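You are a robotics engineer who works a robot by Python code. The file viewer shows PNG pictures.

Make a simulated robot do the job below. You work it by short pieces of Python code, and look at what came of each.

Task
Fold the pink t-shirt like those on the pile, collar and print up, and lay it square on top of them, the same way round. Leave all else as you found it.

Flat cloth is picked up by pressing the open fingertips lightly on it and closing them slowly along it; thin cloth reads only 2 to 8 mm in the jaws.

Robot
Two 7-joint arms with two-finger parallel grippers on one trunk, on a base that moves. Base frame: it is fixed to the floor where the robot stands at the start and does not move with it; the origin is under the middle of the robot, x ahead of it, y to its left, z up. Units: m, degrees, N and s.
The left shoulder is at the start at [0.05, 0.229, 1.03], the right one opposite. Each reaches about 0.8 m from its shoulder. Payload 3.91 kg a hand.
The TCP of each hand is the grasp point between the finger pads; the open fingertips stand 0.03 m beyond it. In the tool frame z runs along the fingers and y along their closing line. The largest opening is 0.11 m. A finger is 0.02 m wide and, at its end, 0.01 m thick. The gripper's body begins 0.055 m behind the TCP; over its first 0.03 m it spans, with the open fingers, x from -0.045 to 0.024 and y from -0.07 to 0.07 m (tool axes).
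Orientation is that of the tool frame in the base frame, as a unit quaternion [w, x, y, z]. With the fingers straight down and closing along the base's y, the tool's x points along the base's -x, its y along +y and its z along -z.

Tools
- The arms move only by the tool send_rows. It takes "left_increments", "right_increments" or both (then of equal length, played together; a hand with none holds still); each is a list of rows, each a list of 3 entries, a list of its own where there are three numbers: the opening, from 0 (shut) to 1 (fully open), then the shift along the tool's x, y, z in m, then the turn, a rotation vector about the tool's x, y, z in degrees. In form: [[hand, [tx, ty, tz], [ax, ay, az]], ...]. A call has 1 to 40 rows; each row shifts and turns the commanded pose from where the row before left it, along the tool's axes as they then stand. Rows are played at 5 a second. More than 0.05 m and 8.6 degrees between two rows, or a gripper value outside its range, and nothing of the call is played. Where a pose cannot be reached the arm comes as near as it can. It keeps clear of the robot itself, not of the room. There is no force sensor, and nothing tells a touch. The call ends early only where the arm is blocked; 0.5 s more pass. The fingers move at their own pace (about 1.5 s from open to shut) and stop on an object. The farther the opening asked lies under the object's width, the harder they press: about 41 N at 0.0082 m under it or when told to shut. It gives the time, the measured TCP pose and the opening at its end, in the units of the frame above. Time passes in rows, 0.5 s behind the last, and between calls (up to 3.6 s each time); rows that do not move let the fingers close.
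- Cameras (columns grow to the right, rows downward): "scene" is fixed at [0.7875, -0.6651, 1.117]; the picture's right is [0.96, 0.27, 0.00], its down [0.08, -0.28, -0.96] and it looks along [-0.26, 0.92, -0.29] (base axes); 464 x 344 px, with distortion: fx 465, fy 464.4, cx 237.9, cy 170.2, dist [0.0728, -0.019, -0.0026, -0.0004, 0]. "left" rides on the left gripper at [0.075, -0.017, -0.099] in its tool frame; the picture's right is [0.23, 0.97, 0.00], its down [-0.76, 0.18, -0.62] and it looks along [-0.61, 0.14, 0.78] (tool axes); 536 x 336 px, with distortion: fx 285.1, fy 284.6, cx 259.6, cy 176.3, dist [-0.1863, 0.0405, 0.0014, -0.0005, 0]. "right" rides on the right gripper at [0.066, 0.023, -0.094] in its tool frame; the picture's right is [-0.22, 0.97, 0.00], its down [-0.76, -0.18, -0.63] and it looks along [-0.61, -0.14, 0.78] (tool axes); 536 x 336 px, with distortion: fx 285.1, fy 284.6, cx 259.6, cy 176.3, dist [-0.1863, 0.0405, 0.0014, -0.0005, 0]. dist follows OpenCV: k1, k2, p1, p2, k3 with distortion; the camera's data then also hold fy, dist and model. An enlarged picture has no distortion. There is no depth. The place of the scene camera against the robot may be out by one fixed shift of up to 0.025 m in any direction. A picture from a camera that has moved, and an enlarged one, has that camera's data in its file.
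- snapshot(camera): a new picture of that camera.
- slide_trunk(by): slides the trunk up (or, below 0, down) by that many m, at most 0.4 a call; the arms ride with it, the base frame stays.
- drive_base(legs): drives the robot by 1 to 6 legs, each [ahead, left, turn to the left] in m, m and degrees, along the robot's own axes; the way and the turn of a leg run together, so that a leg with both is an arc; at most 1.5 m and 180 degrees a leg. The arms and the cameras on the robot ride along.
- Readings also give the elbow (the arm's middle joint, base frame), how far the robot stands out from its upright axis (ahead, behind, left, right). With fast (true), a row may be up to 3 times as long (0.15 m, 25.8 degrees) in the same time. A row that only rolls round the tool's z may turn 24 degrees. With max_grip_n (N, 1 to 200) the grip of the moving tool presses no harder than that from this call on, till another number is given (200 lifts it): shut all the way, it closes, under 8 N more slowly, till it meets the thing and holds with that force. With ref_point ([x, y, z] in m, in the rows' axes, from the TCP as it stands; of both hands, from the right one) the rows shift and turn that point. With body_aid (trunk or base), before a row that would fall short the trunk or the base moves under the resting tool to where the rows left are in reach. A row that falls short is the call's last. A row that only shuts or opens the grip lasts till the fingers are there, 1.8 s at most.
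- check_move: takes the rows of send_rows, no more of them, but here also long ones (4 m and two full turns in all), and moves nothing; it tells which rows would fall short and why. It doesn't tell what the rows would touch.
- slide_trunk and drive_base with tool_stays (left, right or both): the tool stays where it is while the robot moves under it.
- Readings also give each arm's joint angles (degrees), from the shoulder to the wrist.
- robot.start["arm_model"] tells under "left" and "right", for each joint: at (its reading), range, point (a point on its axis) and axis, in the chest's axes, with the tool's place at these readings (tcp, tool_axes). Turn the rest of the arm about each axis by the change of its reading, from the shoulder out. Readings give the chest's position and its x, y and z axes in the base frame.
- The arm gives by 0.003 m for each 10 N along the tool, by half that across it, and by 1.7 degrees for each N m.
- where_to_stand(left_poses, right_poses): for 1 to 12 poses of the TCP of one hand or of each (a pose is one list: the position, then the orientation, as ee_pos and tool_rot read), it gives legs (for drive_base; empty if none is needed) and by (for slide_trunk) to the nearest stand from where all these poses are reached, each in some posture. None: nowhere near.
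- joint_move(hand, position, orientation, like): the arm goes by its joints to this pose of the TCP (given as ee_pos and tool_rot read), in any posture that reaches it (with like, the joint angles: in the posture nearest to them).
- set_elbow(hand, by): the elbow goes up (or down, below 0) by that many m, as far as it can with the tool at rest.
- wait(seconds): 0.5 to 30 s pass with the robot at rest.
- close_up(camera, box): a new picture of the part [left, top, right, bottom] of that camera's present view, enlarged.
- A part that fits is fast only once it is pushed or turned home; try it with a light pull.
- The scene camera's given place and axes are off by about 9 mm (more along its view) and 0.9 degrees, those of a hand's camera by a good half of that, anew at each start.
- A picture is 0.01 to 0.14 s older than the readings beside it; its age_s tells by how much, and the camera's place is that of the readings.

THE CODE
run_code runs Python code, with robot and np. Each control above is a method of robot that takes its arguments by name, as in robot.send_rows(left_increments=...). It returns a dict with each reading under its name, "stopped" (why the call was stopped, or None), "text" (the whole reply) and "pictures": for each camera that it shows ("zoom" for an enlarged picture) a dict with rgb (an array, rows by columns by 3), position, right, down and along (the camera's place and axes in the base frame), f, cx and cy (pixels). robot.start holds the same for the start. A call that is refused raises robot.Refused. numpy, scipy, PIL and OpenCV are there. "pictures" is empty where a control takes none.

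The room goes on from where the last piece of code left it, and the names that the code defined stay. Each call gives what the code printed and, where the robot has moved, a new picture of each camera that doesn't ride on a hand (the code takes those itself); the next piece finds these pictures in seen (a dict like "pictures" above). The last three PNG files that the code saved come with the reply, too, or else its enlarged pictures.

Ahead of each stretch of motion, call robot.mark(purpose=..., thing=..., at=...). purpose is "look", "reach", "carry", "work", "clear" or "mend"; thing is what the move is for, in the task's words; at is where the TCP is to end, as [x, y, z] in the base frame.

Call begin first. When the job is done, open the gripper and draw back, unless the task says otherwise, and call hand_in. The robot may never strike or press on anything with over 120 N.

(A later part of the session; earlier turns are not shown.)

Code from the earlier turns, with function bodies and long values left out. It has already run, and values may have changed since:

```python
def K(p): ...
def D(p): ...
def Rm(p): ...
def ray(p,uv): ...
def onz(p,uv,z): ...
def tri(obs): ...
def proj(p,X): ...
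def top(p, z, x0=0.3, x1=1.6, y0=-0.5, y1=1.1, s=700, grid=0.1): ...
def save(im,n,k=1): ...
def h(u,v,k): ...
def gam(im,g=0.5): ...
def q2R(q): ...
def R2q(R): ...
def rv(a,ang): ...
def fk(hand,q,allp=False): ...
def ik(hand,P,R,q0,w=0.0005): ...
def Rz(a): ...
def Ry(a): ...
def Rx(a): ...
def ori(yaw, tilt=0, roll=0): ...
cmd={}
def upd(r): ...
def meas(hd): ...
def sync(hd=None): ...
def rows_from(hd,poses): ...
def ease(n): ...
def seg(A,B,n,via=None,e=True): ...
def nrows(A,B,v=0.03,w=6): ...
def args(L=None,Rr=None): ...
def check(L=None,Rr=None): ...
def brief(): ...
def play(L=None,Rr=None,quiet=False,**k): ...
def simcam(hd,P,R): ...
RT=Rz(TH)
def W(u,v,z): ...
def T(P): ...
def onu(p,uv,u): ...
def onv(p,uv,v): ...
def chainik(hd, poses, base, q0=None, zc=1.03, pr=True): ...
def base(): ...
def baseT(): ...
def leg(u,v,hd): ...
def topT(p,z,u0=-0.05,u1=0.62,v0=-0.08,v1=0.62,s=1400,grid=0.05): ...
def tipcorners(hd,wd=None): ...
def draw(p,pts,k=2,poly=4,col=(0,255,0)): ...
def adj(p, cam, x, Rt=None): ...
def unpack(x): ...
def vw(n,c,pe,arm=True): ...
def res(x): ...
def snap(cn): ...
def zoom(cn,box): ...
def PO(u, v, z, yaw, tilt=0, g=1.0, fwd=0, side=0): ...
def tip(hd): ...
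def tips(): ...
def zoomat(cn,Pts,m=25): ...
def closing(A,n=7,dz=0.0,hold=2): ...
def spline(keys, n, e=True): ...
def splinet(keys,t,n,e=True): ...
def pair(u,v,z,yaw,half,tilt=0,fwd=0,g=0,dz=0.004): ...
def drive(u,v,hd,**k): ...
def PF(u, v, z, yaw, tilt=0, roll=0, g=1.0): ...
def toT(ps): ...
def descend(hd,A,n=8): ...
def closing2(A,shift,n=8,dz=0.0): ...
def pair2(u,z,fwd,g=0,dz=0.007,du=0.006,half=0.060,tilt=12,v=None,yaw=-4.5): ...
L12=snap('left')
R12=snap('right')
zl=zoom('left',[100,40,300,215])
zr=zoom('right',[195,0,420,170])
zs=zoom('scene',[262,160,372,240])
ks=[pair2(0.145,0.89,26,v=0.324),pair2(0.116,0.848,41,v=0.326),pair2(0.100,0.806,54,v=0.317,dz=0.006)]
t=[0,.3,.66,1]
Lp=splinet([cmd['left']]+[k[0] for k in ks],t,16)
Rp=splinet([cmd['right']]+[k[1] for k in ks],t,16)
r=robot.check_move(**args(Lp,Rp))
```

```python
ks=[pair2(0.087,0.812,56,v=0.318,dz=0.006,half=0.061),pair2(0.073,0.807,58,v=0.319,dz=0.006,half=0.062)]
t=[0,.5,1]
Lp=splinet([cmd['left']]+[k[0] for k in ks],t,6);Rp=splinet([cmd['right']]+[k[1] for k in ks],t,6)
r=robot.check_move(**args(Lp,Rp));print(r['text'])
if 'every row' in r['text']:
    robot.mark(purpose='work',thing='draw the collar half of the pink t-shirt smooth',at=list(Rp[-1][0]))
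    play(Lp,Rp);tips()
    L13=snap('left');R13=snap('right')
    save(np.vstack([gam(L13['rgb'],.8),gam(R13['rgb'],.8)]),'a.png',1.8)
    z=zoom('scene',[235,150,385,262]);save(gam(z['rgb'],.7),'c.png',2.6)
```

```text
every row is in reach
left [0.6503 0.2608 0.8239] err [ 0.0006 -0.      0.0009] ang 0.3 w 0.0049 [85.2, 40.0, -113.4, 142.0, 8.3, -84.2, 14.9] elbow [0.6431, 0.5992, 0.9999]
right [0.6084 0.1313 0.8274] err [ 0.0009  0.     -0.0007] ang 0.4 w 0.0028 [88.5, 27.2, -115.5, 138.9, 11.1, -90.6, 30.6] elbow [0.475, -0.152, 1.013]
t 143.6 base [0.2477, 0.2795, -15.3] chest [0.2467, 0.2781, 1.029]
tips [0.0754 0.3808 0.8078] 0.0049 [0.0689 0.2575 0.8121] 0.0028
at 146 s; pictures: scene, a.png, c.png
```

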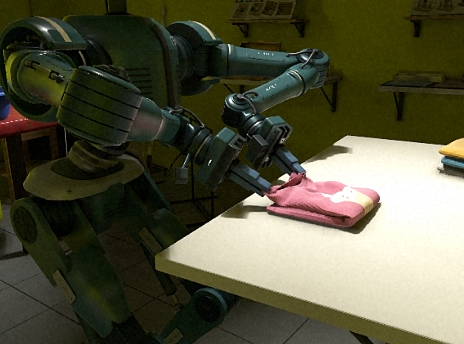

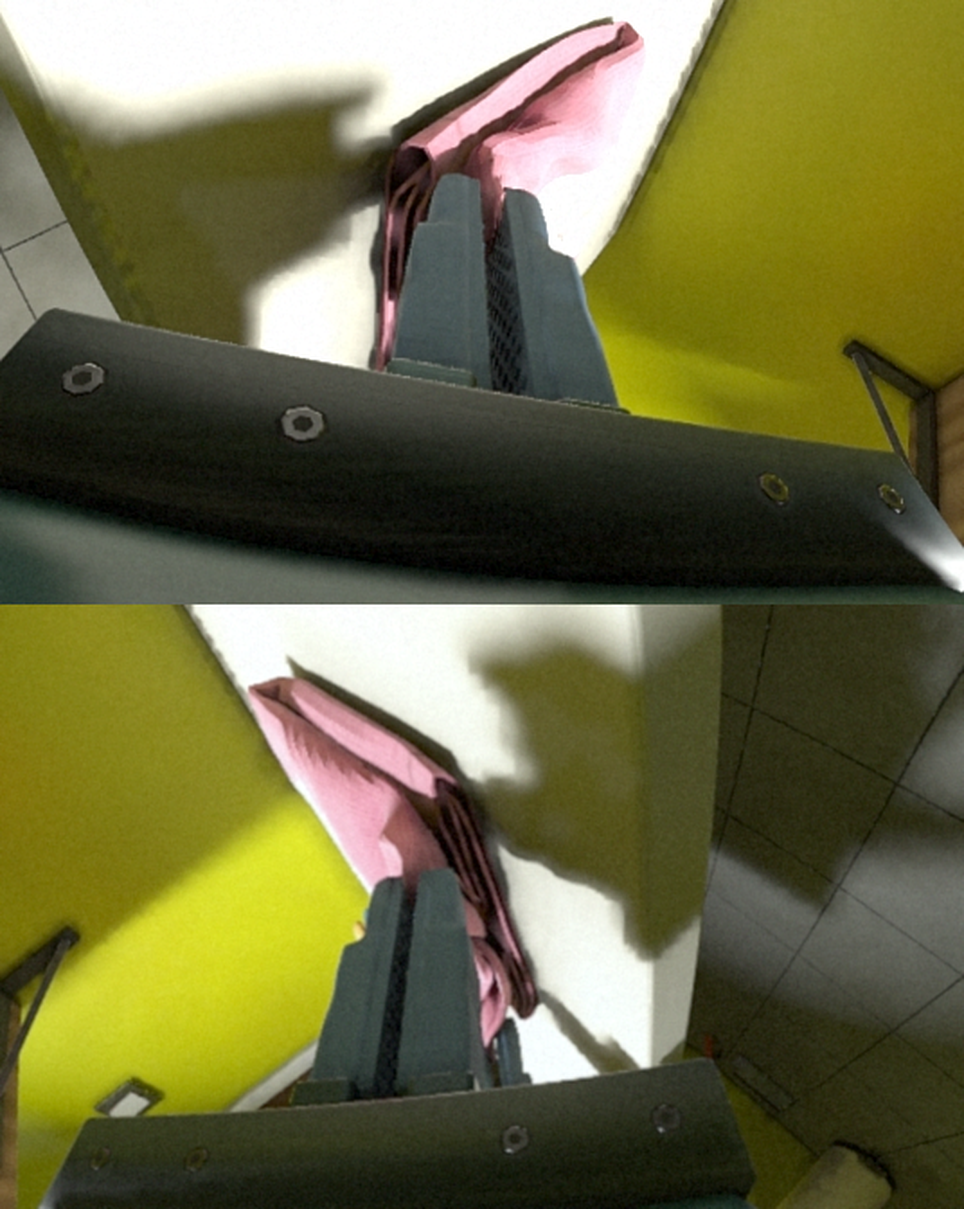

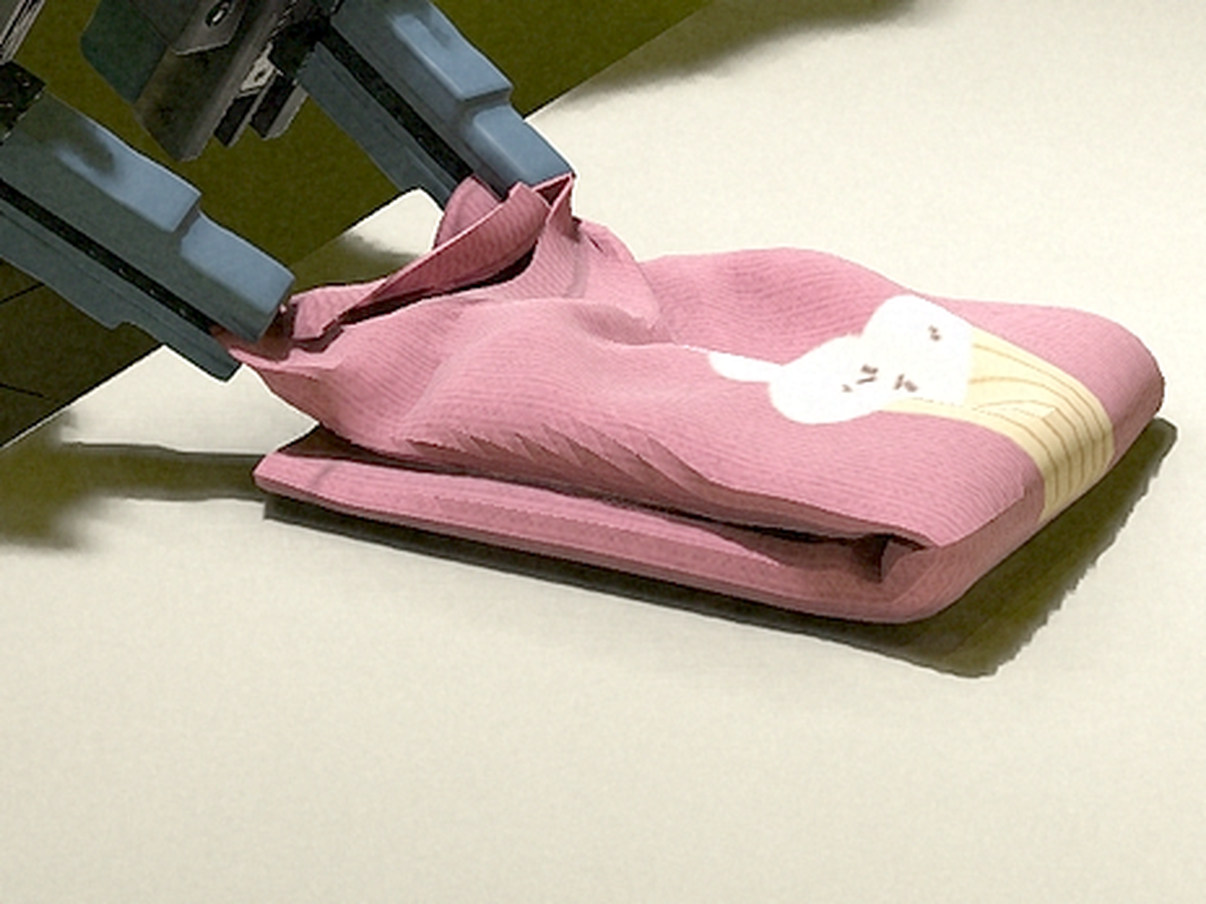

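```python
kw=dict(v=0.319,dz=0.006,half=0.062)
ks=[pair2(0.070,0.806,57,0.1,**kw),pair2(0.060,0.808,53,0.24,**kw),pair2(0.042,0.816,45,0.32,**kw),pair2(0.036,0.845,30,0.4,**kw),pair2(0.06,0.875,12,0.48,**kw),pair2(0.085,0.875,0,0.5,**kw)]
t=[0,.12,.27,.42,.6,.82,1]
Lp=splinet([cmd['left']]+[k[0] for k in ks],t,18,False);Rp=splinet([cmd['right']]+[k[1] for k in ks],t,18,False)
r=robot.check_move(**args(Lp,Rp));print(r['text'])
if 'every row' in r['text']:
    robot.mark(purpose='clear',thing='the shoulders of the pink t-shirt',at=list(Rp[-1][0]))
    play(Lp,Rp);tips()
    L14=snap('left');R14=snap('right')
    save(np.vstack([gam(L14['rgb'],1.0),gam(R14['rgb'],1.0)]),'a.png',1.8)
    z=zoom('scene',[235,150,385,262]);save(gam(z['rgb'],.7),'c.png',2.6)
    save(np.hstack([topT(L14,0.80,0.0,0.28,0.2,0.43,2800,0.02),topT(R14,0.805,0.0,0.28,0.2,0.43,2800,0.02)]),'b.png')
```

```text
left hand would fall short: row 6, 7 (row 6: joint 4 at its end (1 is at the shoulder); short by 0.004 m and 1.0 degrees; another posture of the arm reaches the last pose; with body_aid the robot looks for a place from which the rows are in reach)
at 146 s; pictures: scene
```

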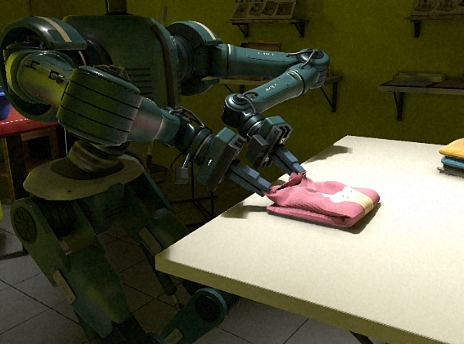

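```python
ks=[pair2(0.070,0.806,55,0.1,**kw),pair2(0.060,0.807,48,0.24,**kw),pair2(0.042,0.814,37,0.32,**kw),pair2(0.036,0.845,23,0.4,**kw),pair2(0.06,0.875,9,0.48,**kw),pair2(0.085,0.875,0,0.5,**kw)]
t=[0,.12,.27,.44,.62,.83,1]
Lp=splinet([cmd['left']]+[k[0] for k in ks],t,18,False);Rp=splinet([cmd['right']]+[k[1] for k in ks],t,18,False)
r=robot.check_move(**args(Lp,Rp));print(r['text'])
if 'every row' in r['text']:
    robot.mark(purpose='clear',thing='the shoulders of the pink t-shirt',at=list(Rp[-1][0]))
    play(Lp,Rp);tips()
    L14=snap('left');R14=snap('right')
    save(np.vstack([gam(L14['rgb'],1.0),gam(R14['rgb'],1.0)]),'a.png',1.8)
    z=zoom('scene',[235,150,385,262]);save(gam(z['rgb'],.7),'c.png',2.6)
    save(np.hstack([topT(L14,0.80,0.0,0.28,0.2,0.43,2800,0.02),topT(R14,0.805,0.0,0.28,0.2,0.43,2800,0.02)]),'b.png')
```

```text
every row is in reach
left [0.6861 0.2507 0.9048] err [ 0.0006 -0.0005  0.0005] ang 0.2 w 0.0546 [100.4, 37.2, -91.7, 105.4, 104.6, -81.4, -26.2] elbow [0.646, 0.5839, 1.075]
right [0.6439 0.1219 0.9098] err [ 0.001   0.0001 -0.0005] ang 0.5 w 0.0553 [98.5, 30.5, -88.1, 104.8, 101.3, -82.1, -11.3] elbow [0.462, -0.164, 1.0711]
t 150.7 base [0.2477, 0.2795, -15.3] chest [0.2467, 0.2781, 1.0292]
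tips [0.0875 0.3804 0.8755] 0.0546 [0.081  0.2578 0.8805] 0.0553
at 151 s; pictures: scene, a.png, c.png, b.png
```

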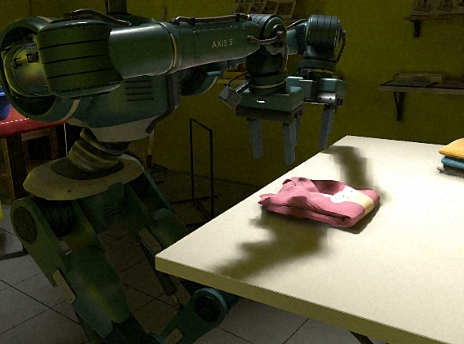

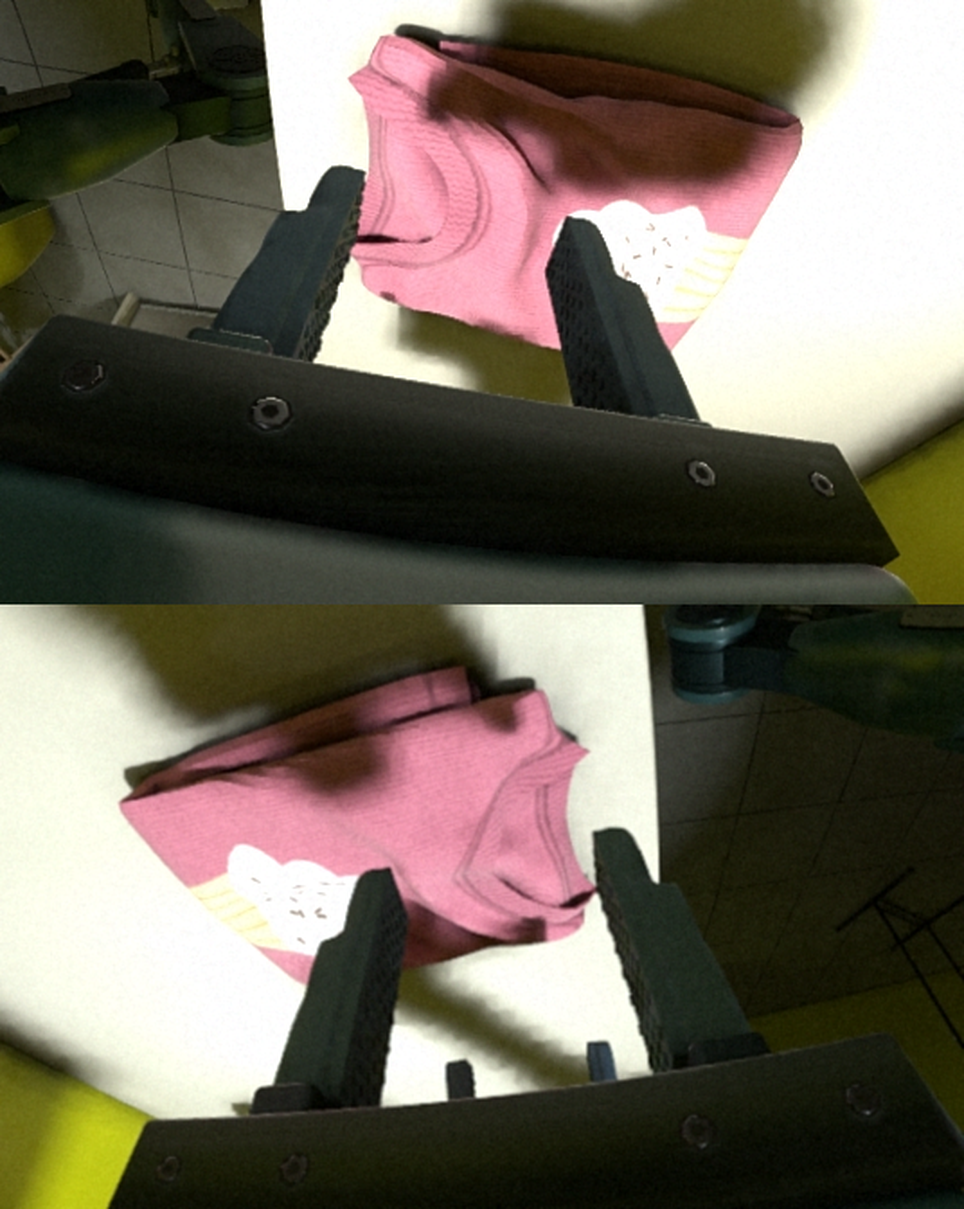

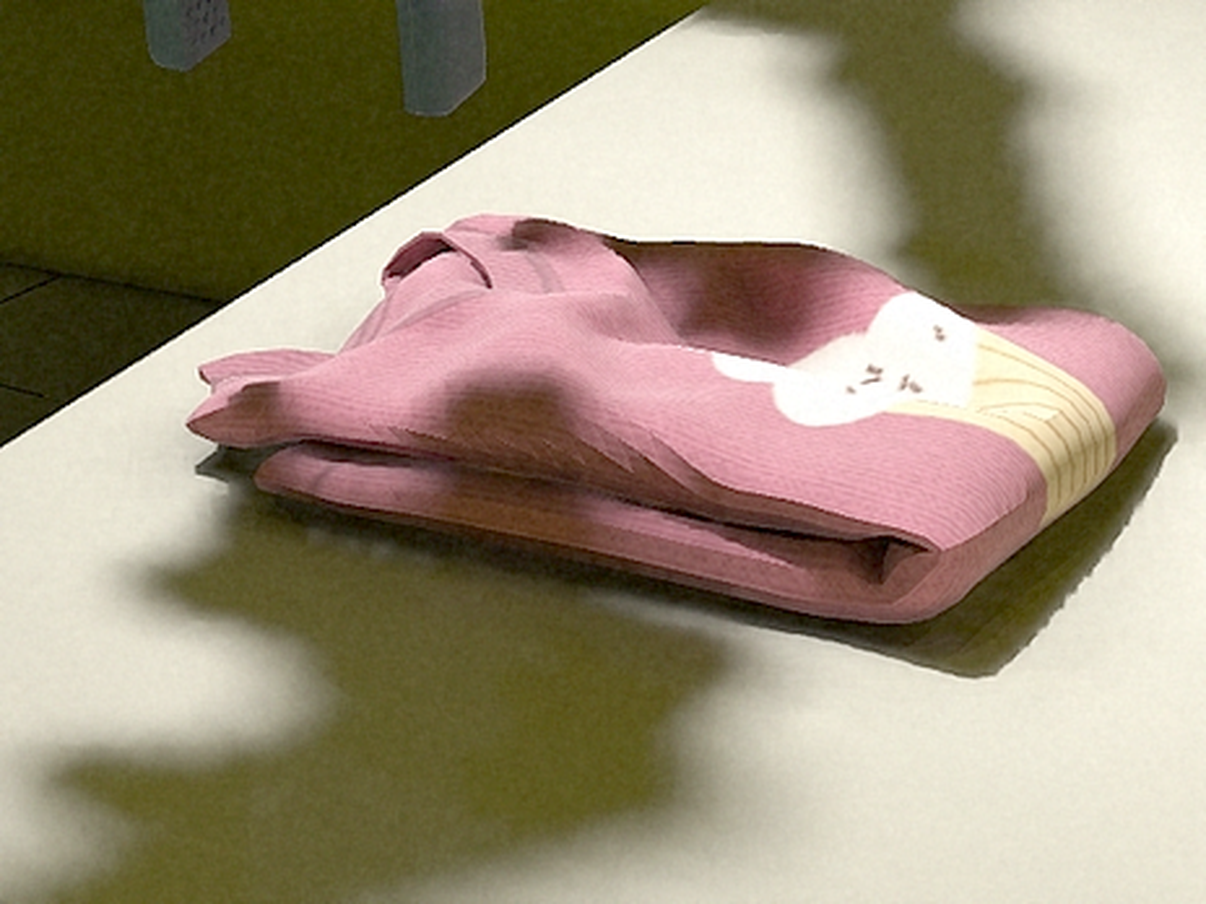

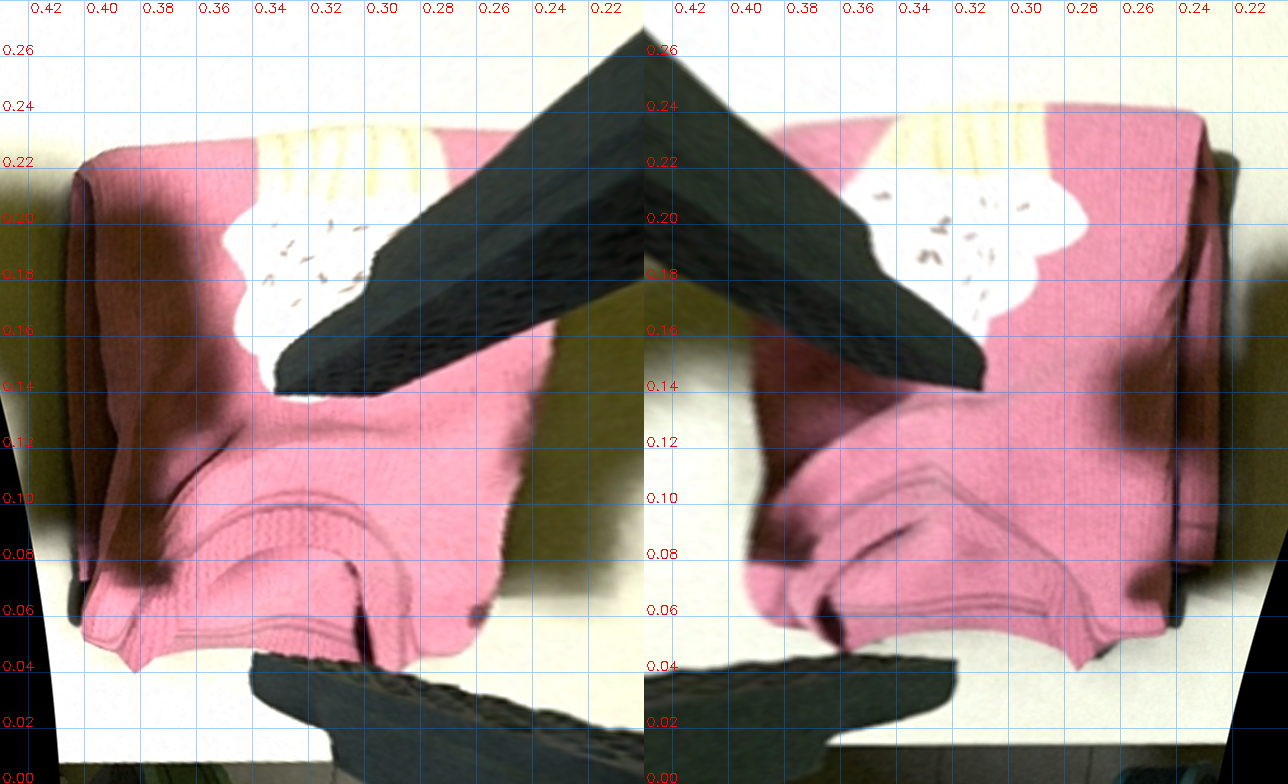

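```python
AX=77.0;dA=np.array([np.cos(np.radians(AX)),np.sin(np.radians(AX))]);COL=np.array([0.416,0.818]);ZP_=0.838
def pairP(s,z,tl=12,tr=12,fwd=0,g=0,half=0.0625,lat=0.0,yaw=None,dz=0.007,du=0.006):
    # s: distance of the grip from the pile's collar line, towards the fold; left hand is the far one
    yaw=AX-180 if yaw is None else yaw
    l=np.array([-np.sin(np.radians(yaw)),np.cos(np.radians(yaw))]);c=COL-s*dA+lat*np.array([dA[1],-dA[0]])
    out=[]
    for sg,tt,zz,uu in[(1,tl,z,0),(-1,tr,z+dz,du)]:
        R=RT@Rz(yaw)@Ry(-fwd)@ori(-90*sg,tt);p=c+sg*half*l
        out.append([W(p[0]+uu,p[1],zz)-R[:,2]*0.03,R,g])
    return out
best=[]
import itertools
for th,v0,tl,tr in itertools.product([-25,-35,-45],[0.72,0.8,0.88],[0,8],[24,32]):
    u0=-0.19;Rb=Rz(th);ok=[]
    for hd,i,sg in[('left',0,1),('right',1,-1)]:
        sh=np.array([u0,v0,1.03])+Rb@np.array([0.05,0.229*sg,0])
        ok.append(max(np.linalg.norm(T(k[0]-k[1][:,2]*0.19)-sh) for k in [pairP(0.185,1.02,tl,tr)[i],pairP(0.06,0.845,tl,tr)[i],pairP(0.03,0.845,tl,tr)[i]]))
    best.append((round(max(ok),3),th,v0,tl,tr,np.round(ok,3)))
for b in sorted(best,key=lambda x:x[0])[:14]: print(b)
```

```text
(np.float64(0.598), -25, 0.72, 0, 32, array([0.598, 0.589]))
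(np.float64(0.601), -35, 0.8, 0, 24, array([0.601, 0.598]))
(np.float64(0.601), -35, 0.8, 0, 32, array([0.601, 0.576]))
(np.float64(0.602), -45, 0.8, 0, 32, array([0.565, 0.602]))
(np.float64(0.602), -45, 0.8, 8, 32, array([0.591, 0.602]))
(np.float64(0.608), -25, 0.72, 0, 24, array([0.598, 0.608]))
(np.float64(0.611), -45, 0.88, 0, 24, array([0.611, 0.601]))
(np.float64(0.611), -45, 0.88, 0, 32, array([0.611, 0.576]))
(np.float64(0.614), -35, 0.72, 0, 32, array([0.561, 0.614]))
(np.float64(0.614), -35, 0.72, 8, 32, array([0.587, 0.614]))
(np.float64(0.624), -45, 0.8, 0, 24, array([0.565, 0.624]))
(np.float64(0.624), -45, 0.8, 8, 24, array([0.591, 0.624]))
(np.float64(0.625), -25, 0.72, 8, 24, array([0.625, 0.608]))
(np.float64(0.625), -25, 0.72, 8, 32, array([0.625, 0.589]))
at 151 s; pictures: none, as the robot has not moved
```

```python
Sc=snap('scene')
rim=[(188,595),(230,630),(300,642),(370,637),(430,595),(500,570),(553,535),(545,510),(500,492)]
rim2=[(55,568),(100,597),(170,610),(230,604),(300,568),(370,548),(425,515),(415,490),(370,470)]
for zz in[0.76,0.78,0.80]:
    print(zz,[tuple(np.round(T(onz(Sc,h(*uv,3),zz))[:2]-[-0.201,0.286],3).tolist()) for uv in rim])
    print(zz,[tuple(np.round(T(onz(Sc,h(*uv,3),zz))[:2]-[-0.338,0.281],3).tolist()) for uv in rim2])
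best=[]
for th,v0,tl,tr in itertools.product([-15,-25,-35],[0.68,0.72,0.76,0.8],[-15,-8],[28,34]):
    u0=-0.19;Rb=Rz(th);ok=[]
    for hd,i,sg in[('left',0,1),('right',1,-1)]:
        sh=np.array([u0,v0,1.03])+Rb@np.array([0.05,0.229*sg,0])
        ok.append(max(np.linalg.norm(T(k[0]-k[1][:,2]*0.19)-sh) for k in [pairP(0.185,1.02,tl,tr)[i],pairP(0.06,0.845,tl,tr)[i],pairP(0.03,0.845,tl,tr)[i]]))
    best.append((round(max(ok),3),th,v0,tl,tr,np.round(ok,3)))
for b in sorted(best,key=lambda x:x[0])[:16]: print(b)
```

```text
0.76 [(-0.163, -0.143), (-0.084, -0.175), (-0.028, -0.168), (0.006, -0.14), (-0.014, -0.061), (-0.004, 0.005), (-0.021, 0.093), (-0.069, 0.146), (-0.138, 0.171)]
0.76 [(-0.16, -0.145), (-0.077, -0.17), (-0.013, -0.164), (0.014, -0.136), (-0.001, -0.058), (0.011, 0.003), (-0.012, 0.091), (-0.071, 0.145), (-0.155, 0.177)]
0.78 [(-0.117, -0.179), (-0.042, -0.209), (0.011, -0.203), (0.042, -0.176), (0.024, -0.102), (0.033, -0.039), (0.017, 0.043), (-0.028, 0.093), (-0.093, 0.117)]
0.78 [(-0.106, -0.181), (-0.027, -0.204), (0.033, -0.199), (0.058, -0.172), (0.044, -0.099), (0.055, -0.042), (0.034, 0.041), (-0.022, 0.093), (-0.101, 0.122)]
0.8 [(-0.07, -0.215), (-0.0, -0.244), (0.049, -0.237), (0.079, -0.213), (0.062, -0.142), (0.07, -0.084), (0.056, -0.006), (0.013, 0.04), (-0.047, 0.063)]
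0.8 [(-0.051, -0.216), (0.022, -0.238), (0.079, -0.233), (0.102, -0.208), (0.089, -0.139), (0.1, -0.086), (0.08, -0.008), (0.027, 0.04), (-0.047, 0.068)]
(np.float64(0.566), -25, 0.76, -15, 34, array([0.566, 0.562]))
(np.float64(0.571), -35, 0.8, -15, 34, array([0.55 , 0.571]))
(np.float64(0.575), -35, 0.8, -8, 34, array([0.575, 0.571]))
(np.float64(0.576), -25, 0.76, -15, 28, array([0.566, 0.576]))
(np.float64(0.581), -15, 0.68, -15, 34, array([0.564, 0.581]))
(np.float64(0.583), -15, 0.72, -15, 28, array([0.583, 0.568]))
(np.float64(0.583), -15, 0.72, -15, 34, array([0.583, 0.555]))
(np.float64(0.584), -25, 0.72, -15, 34, array([0.545, 0.584]))
(np.float64(0.584), -25, 0.72, -8, 34, array([0.57 , 0.584]))
(np.float64(0.587), -35, 0.8, -15, 28, array([0.55 , 0.587]))
(np.float64(0.587), -35, 0.8, -8, 28, array([0.575, 0.587]))
(np.float64(0.589), -25, 0.8, -15, 28, array([0.589, 0.557]))
(np.float64(0.589), -25, 0.8, -15, 34, array([0.589, 0.542]))
(np.float64(0.589), -35, 0.76, -15, 34, array([0.528, 0.589]))
(np.float64(0.589), -35, 0.76, -8, 34, array([0.553, 0.589]))
(np.float64(0.59), -15, 0.68, -8, 34, array([0.59 , 0.581]))
at 151 s; pictures: none, as the robot has not moved
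```

```python
TL,TR=3,21
for st in [(-0.14,0.82,-32),(-0.14,0.86,-38)]:
    print(st)
    ks=[pairP(0.20,1.03,TL,TR),pairP(0.13,0.95,TL,TR),pairP(0.06,0.845,TL,TR),pairP(0.03,0.845,TL,TR)]
    chainik('left',toT([k[0] for k in ks]),st,[100,30,-92,90,104,-85,-80]);chainik('right',toT([k[1] for k in ks]),st,[100,30,-88,90,101,-82,40])
```

```text
(-0.14, 0.82, -32)
left [0.433 0.609 1.06 ] e 0.000 0.0 [ 112.    0.  -93.   20.  103. -112. -139.] elbow [0.26 0.82 1.15] wrist [0.44 0.61 1.25]
left [0.449 0.677 0.98 ] e 0.000 0.0 [ 106.   25.  -93.   58.  103. -103. -127.] elbow [0.32 0.93 1.11] wrist [0.46 0.67 1.17]
left [0.465 0.745 0.875] e 0.000 0.0 [  98.   39.  -97.   73.   99.  -92. -127.] elbow [0.33 1.01 1.06] wrist [0.47 0.74 1.06]
left [0.472 0.774 0.875] e 0.000 0.0 [  98.   44.  -97.   75.   98.  -92. -129.] elbow [0.33 1.03 1.06] wrist [0.48 0.77 1.06]
right [0.306 0.64  1.065] e 0.000 0.0 [118.   2. -86.  75.  98. -90.  56.] elbow [0.02 0.46 1.18] wrist [0.24 0.65 1.24]
right [0.321 0.708 0.985] e 0.000 0.0 [112.  -8. -91.  75.  93. -83.  65.] elbow [0.05 0.5  1.15] wrist [0.26 0.72 1.16]
right [0.337 0.776 0.88 ] e 0.000 0.0 [103. -20. -99.  69.  87. -75.  72.] elbow [0.08 0.56 1.09] wrist [0.27 0.79 1.06]
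right [0.344 0.805 0.88 ] e 0.009 2.3 [ 95. -22. -90.  67.  75. -81.  71.] elbow [0.09 0.57 1.05] wrist [0.27 0.81 1.06]
(-0.14, 0.86, -38)
left [0.433 0.609 1.06 ] e 0.000 0.0 [ 112.   -1.  -95.   12.  101. -113. -141.] elbow [0.25 0.81 1.14] wrist [0.44 0.61 1.25]
left [0.449 0.677 0.98 ] e 0.000 0.0 [ 107.   28.  -94.   58.  103. -103. -124.] elbow [0.33 0.94 1.11] wrist [0.46 0.67 1.17]
left [0.465 0.745 0.875] e 0.000 0.0 [  98.   43.  -97.   74.   99.  -92. -124.] elbow [0.35 1.02 1.06] wrist [0.47 0.74 1.06]
left [0.472 0.774 0.875] e 0.000 0.0 [  99.   47.  -98.   77.   98.  -92. -126.] elbow [0.35 1.04 1.06] wrist [0.48 0.77 1.06]
right [0.306 0.64  1.065] e 0.000 0.0 [117.  -1. -86.  69.  98. -88.  47.] elbow [-0.01  0.5   1.17] wrist [0.24 0.65 1.24]
right [0.321 0.708 0.985] e 0.000 0.0 [111. -10. -90.  71.  94. -81.  57.] elbow [0.02 0.53 1.14] wrist [0.26 0.72 1.16]
right [0.337 0.776 0.88 ] e 0.000 0.0 [102. -21. -98.  66.  86. -74.  65.] elbow [0.06 0.58 1.09] wrist [0.27 0.79 1.06]
right [0.344 0.805 0.88 ] e 0.011 2.9 [ 95. -22. -90.  67.  76. -78.  66.] elbow [0.06 0.58 1.05] wrist [0.26 0.8  1.06]
at 151 s; pictures: none, as the robot has not moved
```

```python
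for st in [(-0.135,0.87,-28),(-0.135,0.89,-33)]:
    print(st)
    ks=[pairP(0.20,1.0,TL,TR,18),pairP(0.13,0.945,TL,TR,8),pairP(0.06,0.845,TL,TR),pairP(0.03,0.845,TL,TR)]
    chainik('left',toT([k[0] for k in ks]),st,[100,30,-92,90,104,-85,-80]);chainik('right',toT([k[1] for k in ks]),st,[100,30,-88,90,101,-82,40])
```

```text
(-0.135, 0.87, -28)
left [0.436 0.618 1.028] e 0.000 0.0 [ 107.   -2.  -86.   21.  108.  -98. -139.] elbow [0.26 0.88 1.12] wrist [0.46 0.67 1.21]
left [0.45  0.681 0.975] e 0.000 0.0 [ 103.   12.  -90.   44.  105.  -97. -132.] elbow [0.3  0.95 1.1 ] wrist [0.47 0.7  1.16]
left [0.465 0.745 0.875] e 0.000 0.0 [  97.   23.  -96.   58.  100.  -92. -130.] elbow [0.32 1.   1.06] wrist [0.47 0.74 1.06]
left [0.472 0.774 0.875] e 0.000 0.0 [  97.   28.  -97.   63.   99.  -92. -131.] elbow [0.32 1.03 1.06] wrist [0.48 0.77 1.06]
right [0.308 0.648 1.034] e 0.000 0.0 [118.   5. -94.  81.  91. -97.  55.] elbow [0.04 0.51 1.18] wrist [0.25 0.72 1.2 ]
right [0.322 0.712 0.98 ] e 0.000 0.0 [112.   0. -93.  81.  90. -89.  64.] elbow [0.06 0.52 1.14] wrist [0.26 0.75 1.16]
right [0.337 0.776 0.88 ] e 0.000 0.0 [101.  -6. -97.  80.  82. -77.  74.] elbow [0.09 0.55 1.09] wrist [0.27 0.79 1.06]
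right [0.344 0.805 0.88 ] e 0.000 0.0 [101. -12. -97.  75.  82. -78.  74.] elbow [0.1  0.58 1.08] wrist [0.28 0.82 1.06]
(-0.135, 0.89, -33)
left [0.436 0.618 1.028] e 0.000 0.0 [ 106.    6.  -86.   29.  108.  -96. -133.] elbow [0.29 0.9  1.12] wrist [0.46 0.67 1.21]
left [0.45  0.681 0.975] e 0.000 0.0 [ 104.   18.  -90.   48.  105.  -97. -128.] elbow [0.32 0.96 1.1 ] wrist [0.47 0.7  1.16]
left [0.465 0.745 0.875] e 0.000 0.0 [  97.   28.  -96.   62.   99.  -92. -126.] elbow [0.34 1.01 1.06] wrist [0.47 0.74 1.06]
left [0.472 0.774 0.875] e 0.000 0.0 [  97.   33.  -96.   66.   99.  -92. -127.] elbow [0.34 1.04 1.06] wrist [0.48 0.77 1.06]
right [0.308 0.648 1.034] e 0.000 0.0 [118.   2. -94.  76.  90. -95.  49.] elbow [0.02 0.53 1.17] wrist [0.25 0.72 1.2 ]
right [0.322 0.712 0.98 ] e 0.000 0.0 [111.  -3. -93.  77.  90. -87.  59.] elbow [0.04 0.54 1.14] wrist [0.26 0.75 1.16]
right [0.337 0.776 0.88 ] e 0.000 0.0 [101. -10. -97.  76.  83. -76.  68.] elbow [0.07 0.57 1.08] wrist [0.27 0.79 1.06]
right [0.344 0.805 0.88 ] e 0.000 0.0 [101. -15. -97.  72.  83. -76.  69.] elbow [0.08 0.6  1.08] wrist [0.28 0.82 1.06]
at 151 s; pictures: none, as the robot has not moved
```

```python
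LA=PO(0.070,0.386,0.780,-94.7,TL,0.066/0.11,fwd=3);RA=PO(0.079,0.262,0.7875,85.3,TR,0.064/0.11,fwd=3)
Lp=descend('left',LA,8);Rp=descend('right',RA,8)
for Pth,A in[(Lp,LA),(Rp,RA)]:
    for p in Pth: p[2]=A[2]
r=robot.check_move(**args(Lp,Rp));print(r['text'])
if 'every row' in r['text']:
    robot.mark(purpose='reach',thing='the folded pink t-shirt',at=list(RA[0]))
    play(Lp,Rp);tips()
    save(np.vstack([gam(snap('left')['rgb'],.8),gam(snap('right')['rgb'],.8)]),'a.png',1.8)
    z=zoom('scene',[235,150,385,262]);save(gam(z['rgb'],.7),'c.png',2.6)
```

```text
every row is in reach
left [0.6691 0.256  0.8126] err [ 0.0016 -0.0006  0.0027] ang 0.6 w 0.0655 [93.9, 33.9, -100.4, 111.4, 87.6, -77.2, -16.9] elbow [0.655, 0.566, 1.0482]
right [0.6413 0.1227 0.8182] err [ 0.0012 -0.0002  0.0028] ang 0.2 w 0.064 [86.1, 36.5, -92.6, 111.3, 86.3, -65.1, -11.5] elbow [0.441, -0.1872, 1.0151]
t 152.8 base [0.2477, 0.2795, -15.3] chest [0.2458, 0.2781, 1.0334]
tips [0.0719 0.3857 0.7827] 0.0655 [0.0803 0.2621 0.7903] 0.064
at 153 s; pictures: scene, a.png, c.png
```

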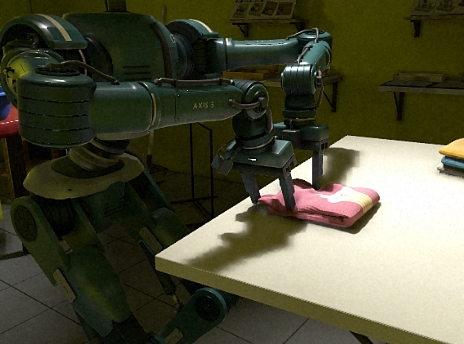

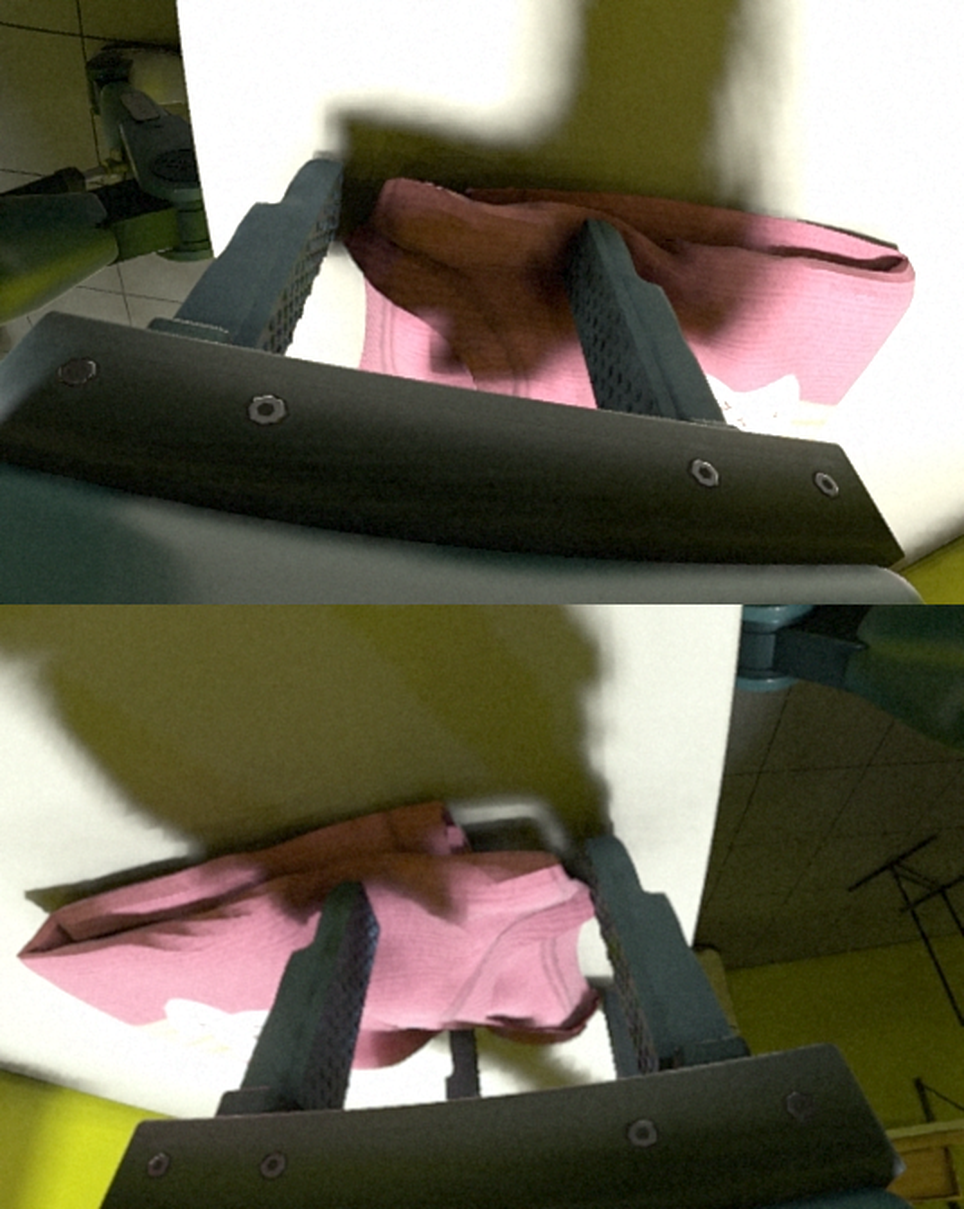

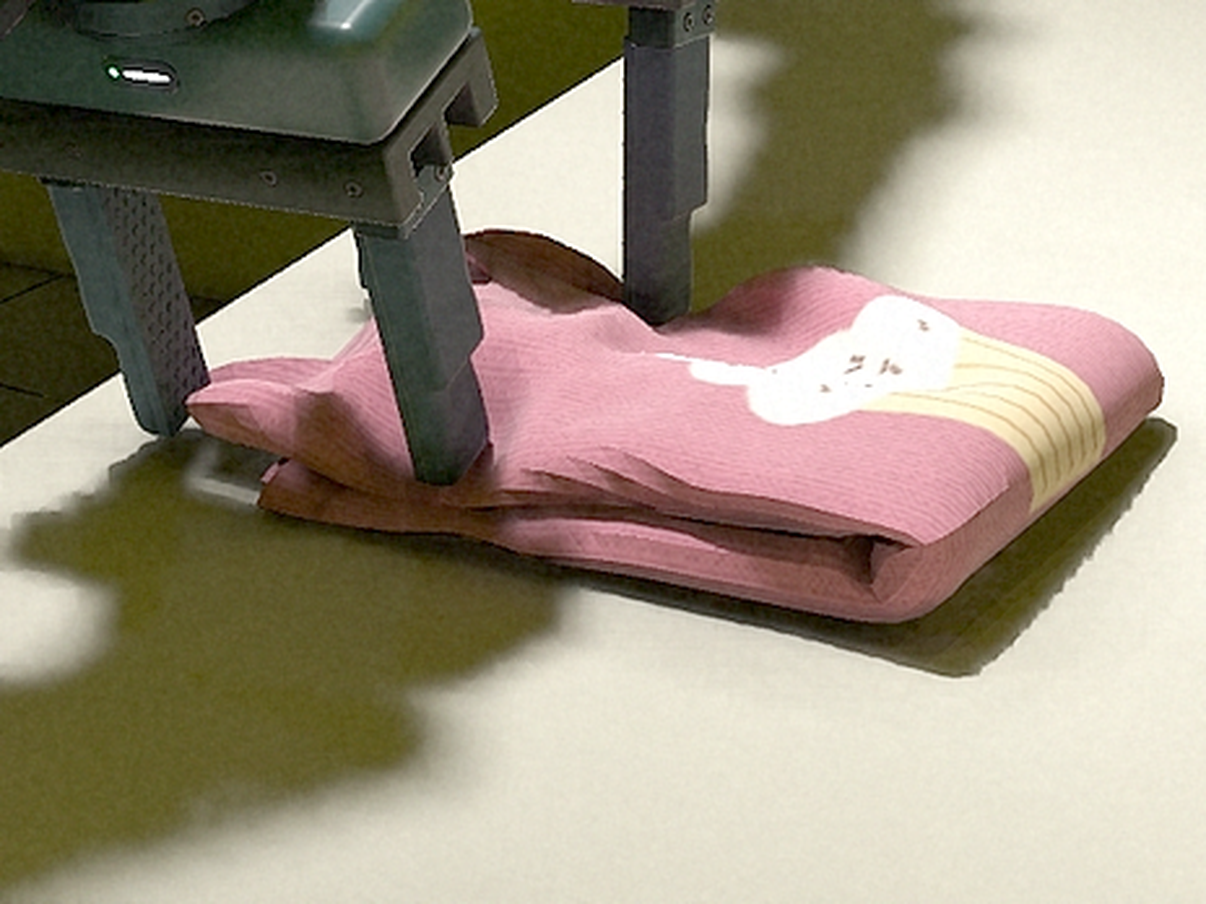

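```python
robot.mark(purpose='work',thing='pinch the folded pink t-shirt',at=list(RA[0]+RT@np.array([0.027,0,0])))
play(closing2(cmd['left'],(0.027,-0.002),12,0.0),closing2(cmd['right'],(0.026,-0.002),12,0.0));tips()
save(np.vstack([gam(snap('left')['rgb'],.7),gam(snap('right')['rgb'],.7)]),'a.png',1.8)
z=zoom('scene',[235,150,385,262]);save(gam(z['rgb'],.6),'c.png',2.6)
```

```text
left [0.6939 0.2464 0.8142] err [ 0.0008 -0.0013  0.0043] ang 0.7 w 0.0088 [93.3, 32.1, -99.5, 104.9, 89.0, -77.6, -21.6] elbow [0.658, 0.556, 1.0449]
right [0.6652 0.1154 0.8199] err [0.0005 0.0012 0.0045] ang 0.6 w 0.0073 [85.7, 35.1, -91.6, 105.6, 88.4, -65.4, -16.4] elbow [0.4461, -0.182, 1.0129]
t 160.3 base [0.2477, 0.2795, -15.3] chest [0.2454, 0.2782, 1.0332]
tips [0.0982 0.3826 0.7843] 0.0088 [0.1054 0.2615 0.7921] 0.0073
at 160 s; pictures: scene, a.png, c.png
```

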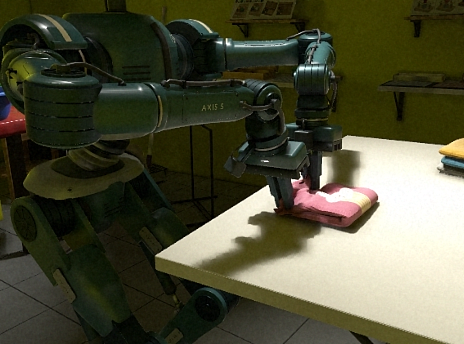

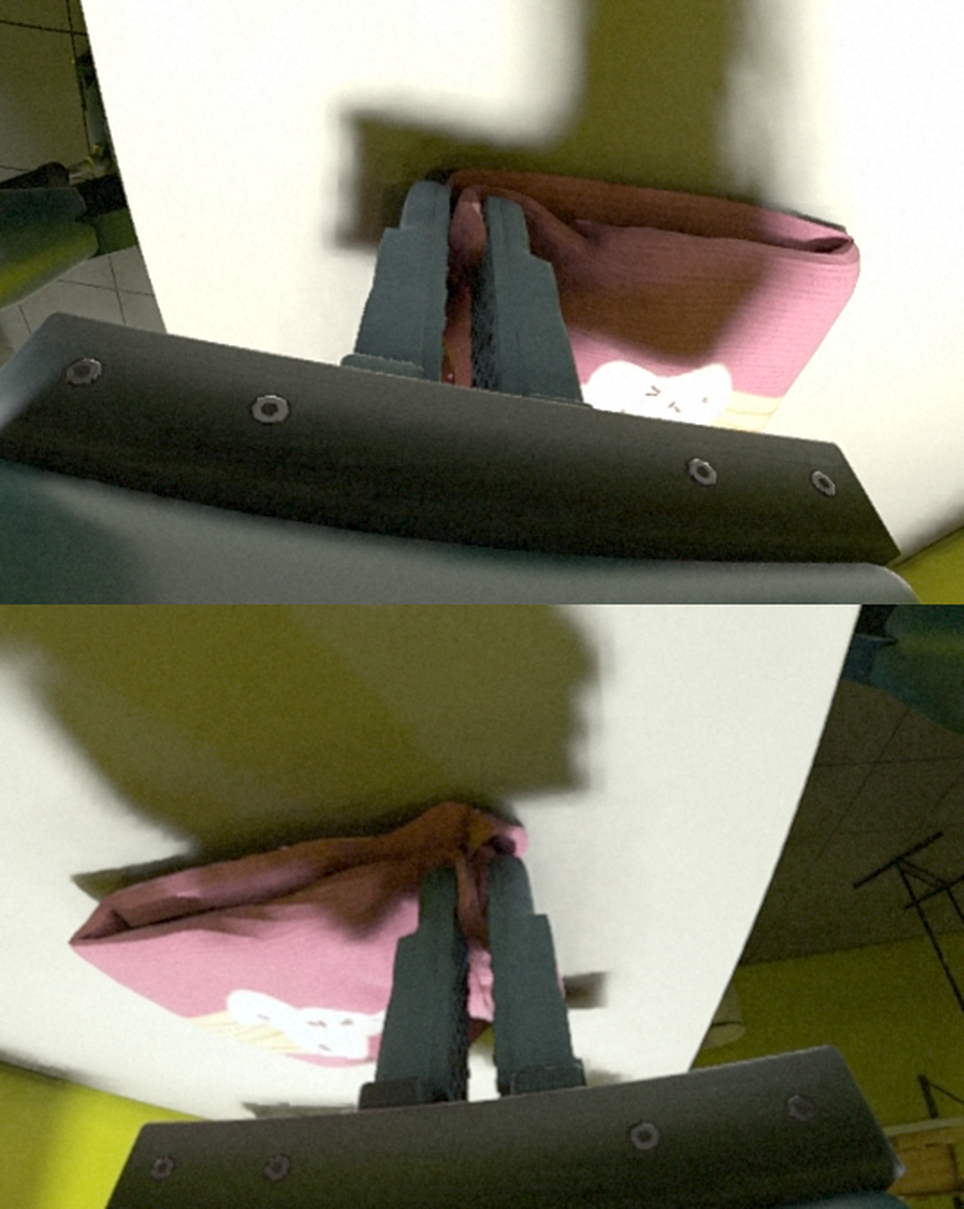

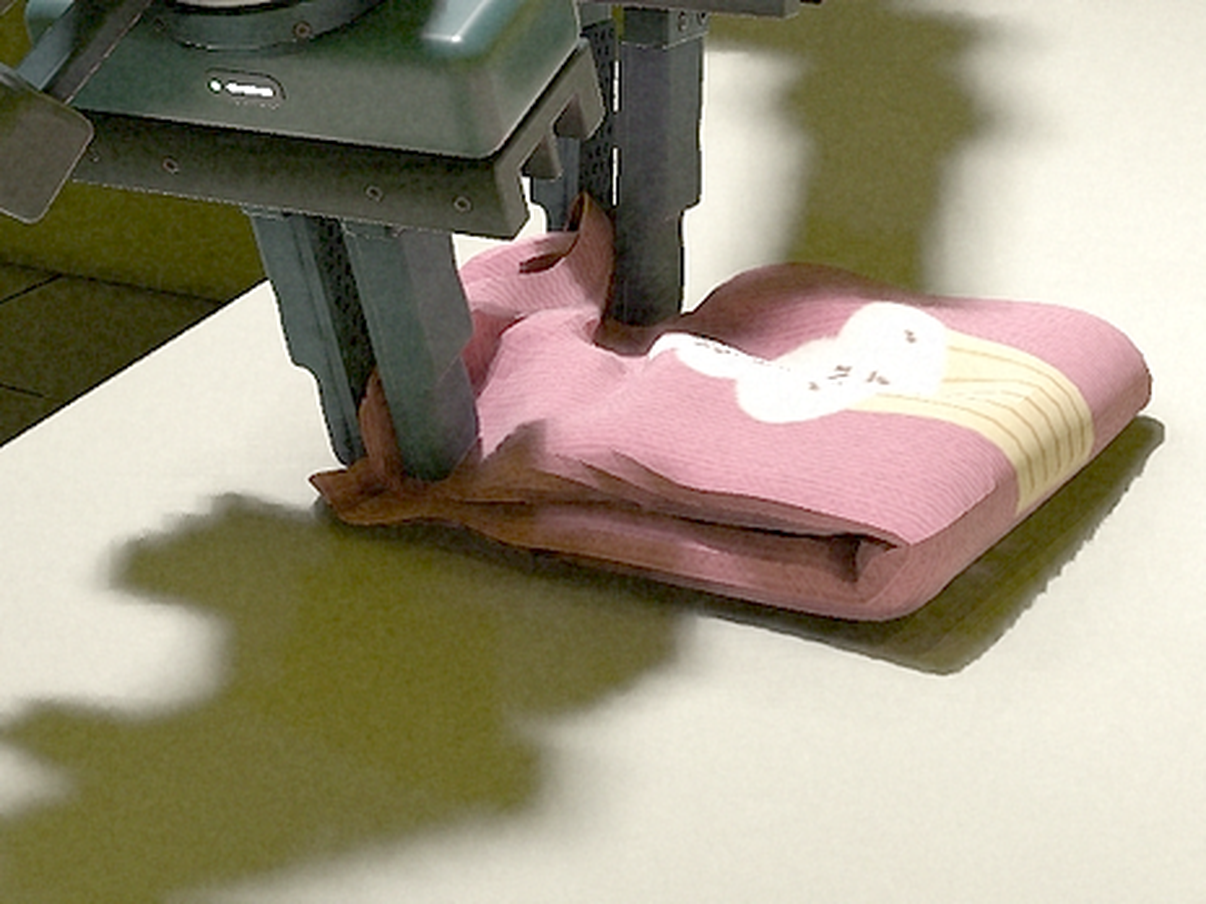

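```python
L0c,R0c=list(cmd['left']),list(cmd['right'])
def sh(A,du,dv,dz): return [A[0]+RT@np.array([du,dv,dz]),A[1],A[2]]
robot.mark(purpose='carry',thing='the folded pink t-shirt',at=list(W(0.34,0.78,0.88)))
play(seg(L0c,sh(L0c,0.01,0,0.055),7),seg(R0c,sh(R0c,0.01,0,0.055),7));tips()
save(np.vstack([gam(snap('left')['rgb'],.7),gam(snap('right')['rgb'],.7)]),'a.png',1.8)
z=zoom('scene',[235,140,385,252]);save(gam(z['rgb'],.6),'c.png',2.6)
```

```text
left [0.7046 0.2444 0.8651] err [ 0.0018 -0.0007  0.0002] ang 0.2 w 0.008 [99.2, 31.6, -97.0, 102.5, 95.7, -82.3, -24.1] elbow [0.6551, 0.5541, 1.072]
right [0.6759 0.1123 0.8707] err [0.0016 0.0007 0.0003] ang 0.2 w 0.0073 [91.5, 34.4, -88.7, 103.3, 95.2, -70.5, -17.8] elbow [0.45, -0.1802, 1.0379]
t 162.2 base [0.2477, 0.2795, -15.3] chest [0.2468, 0.2779, 1.0302]
tips [0.109  0.3837 0.8352] 0.008 [0.1163 0.2611 0.8428] 0.0073
at 162 s; pictures: scene, a.png, c.png
```

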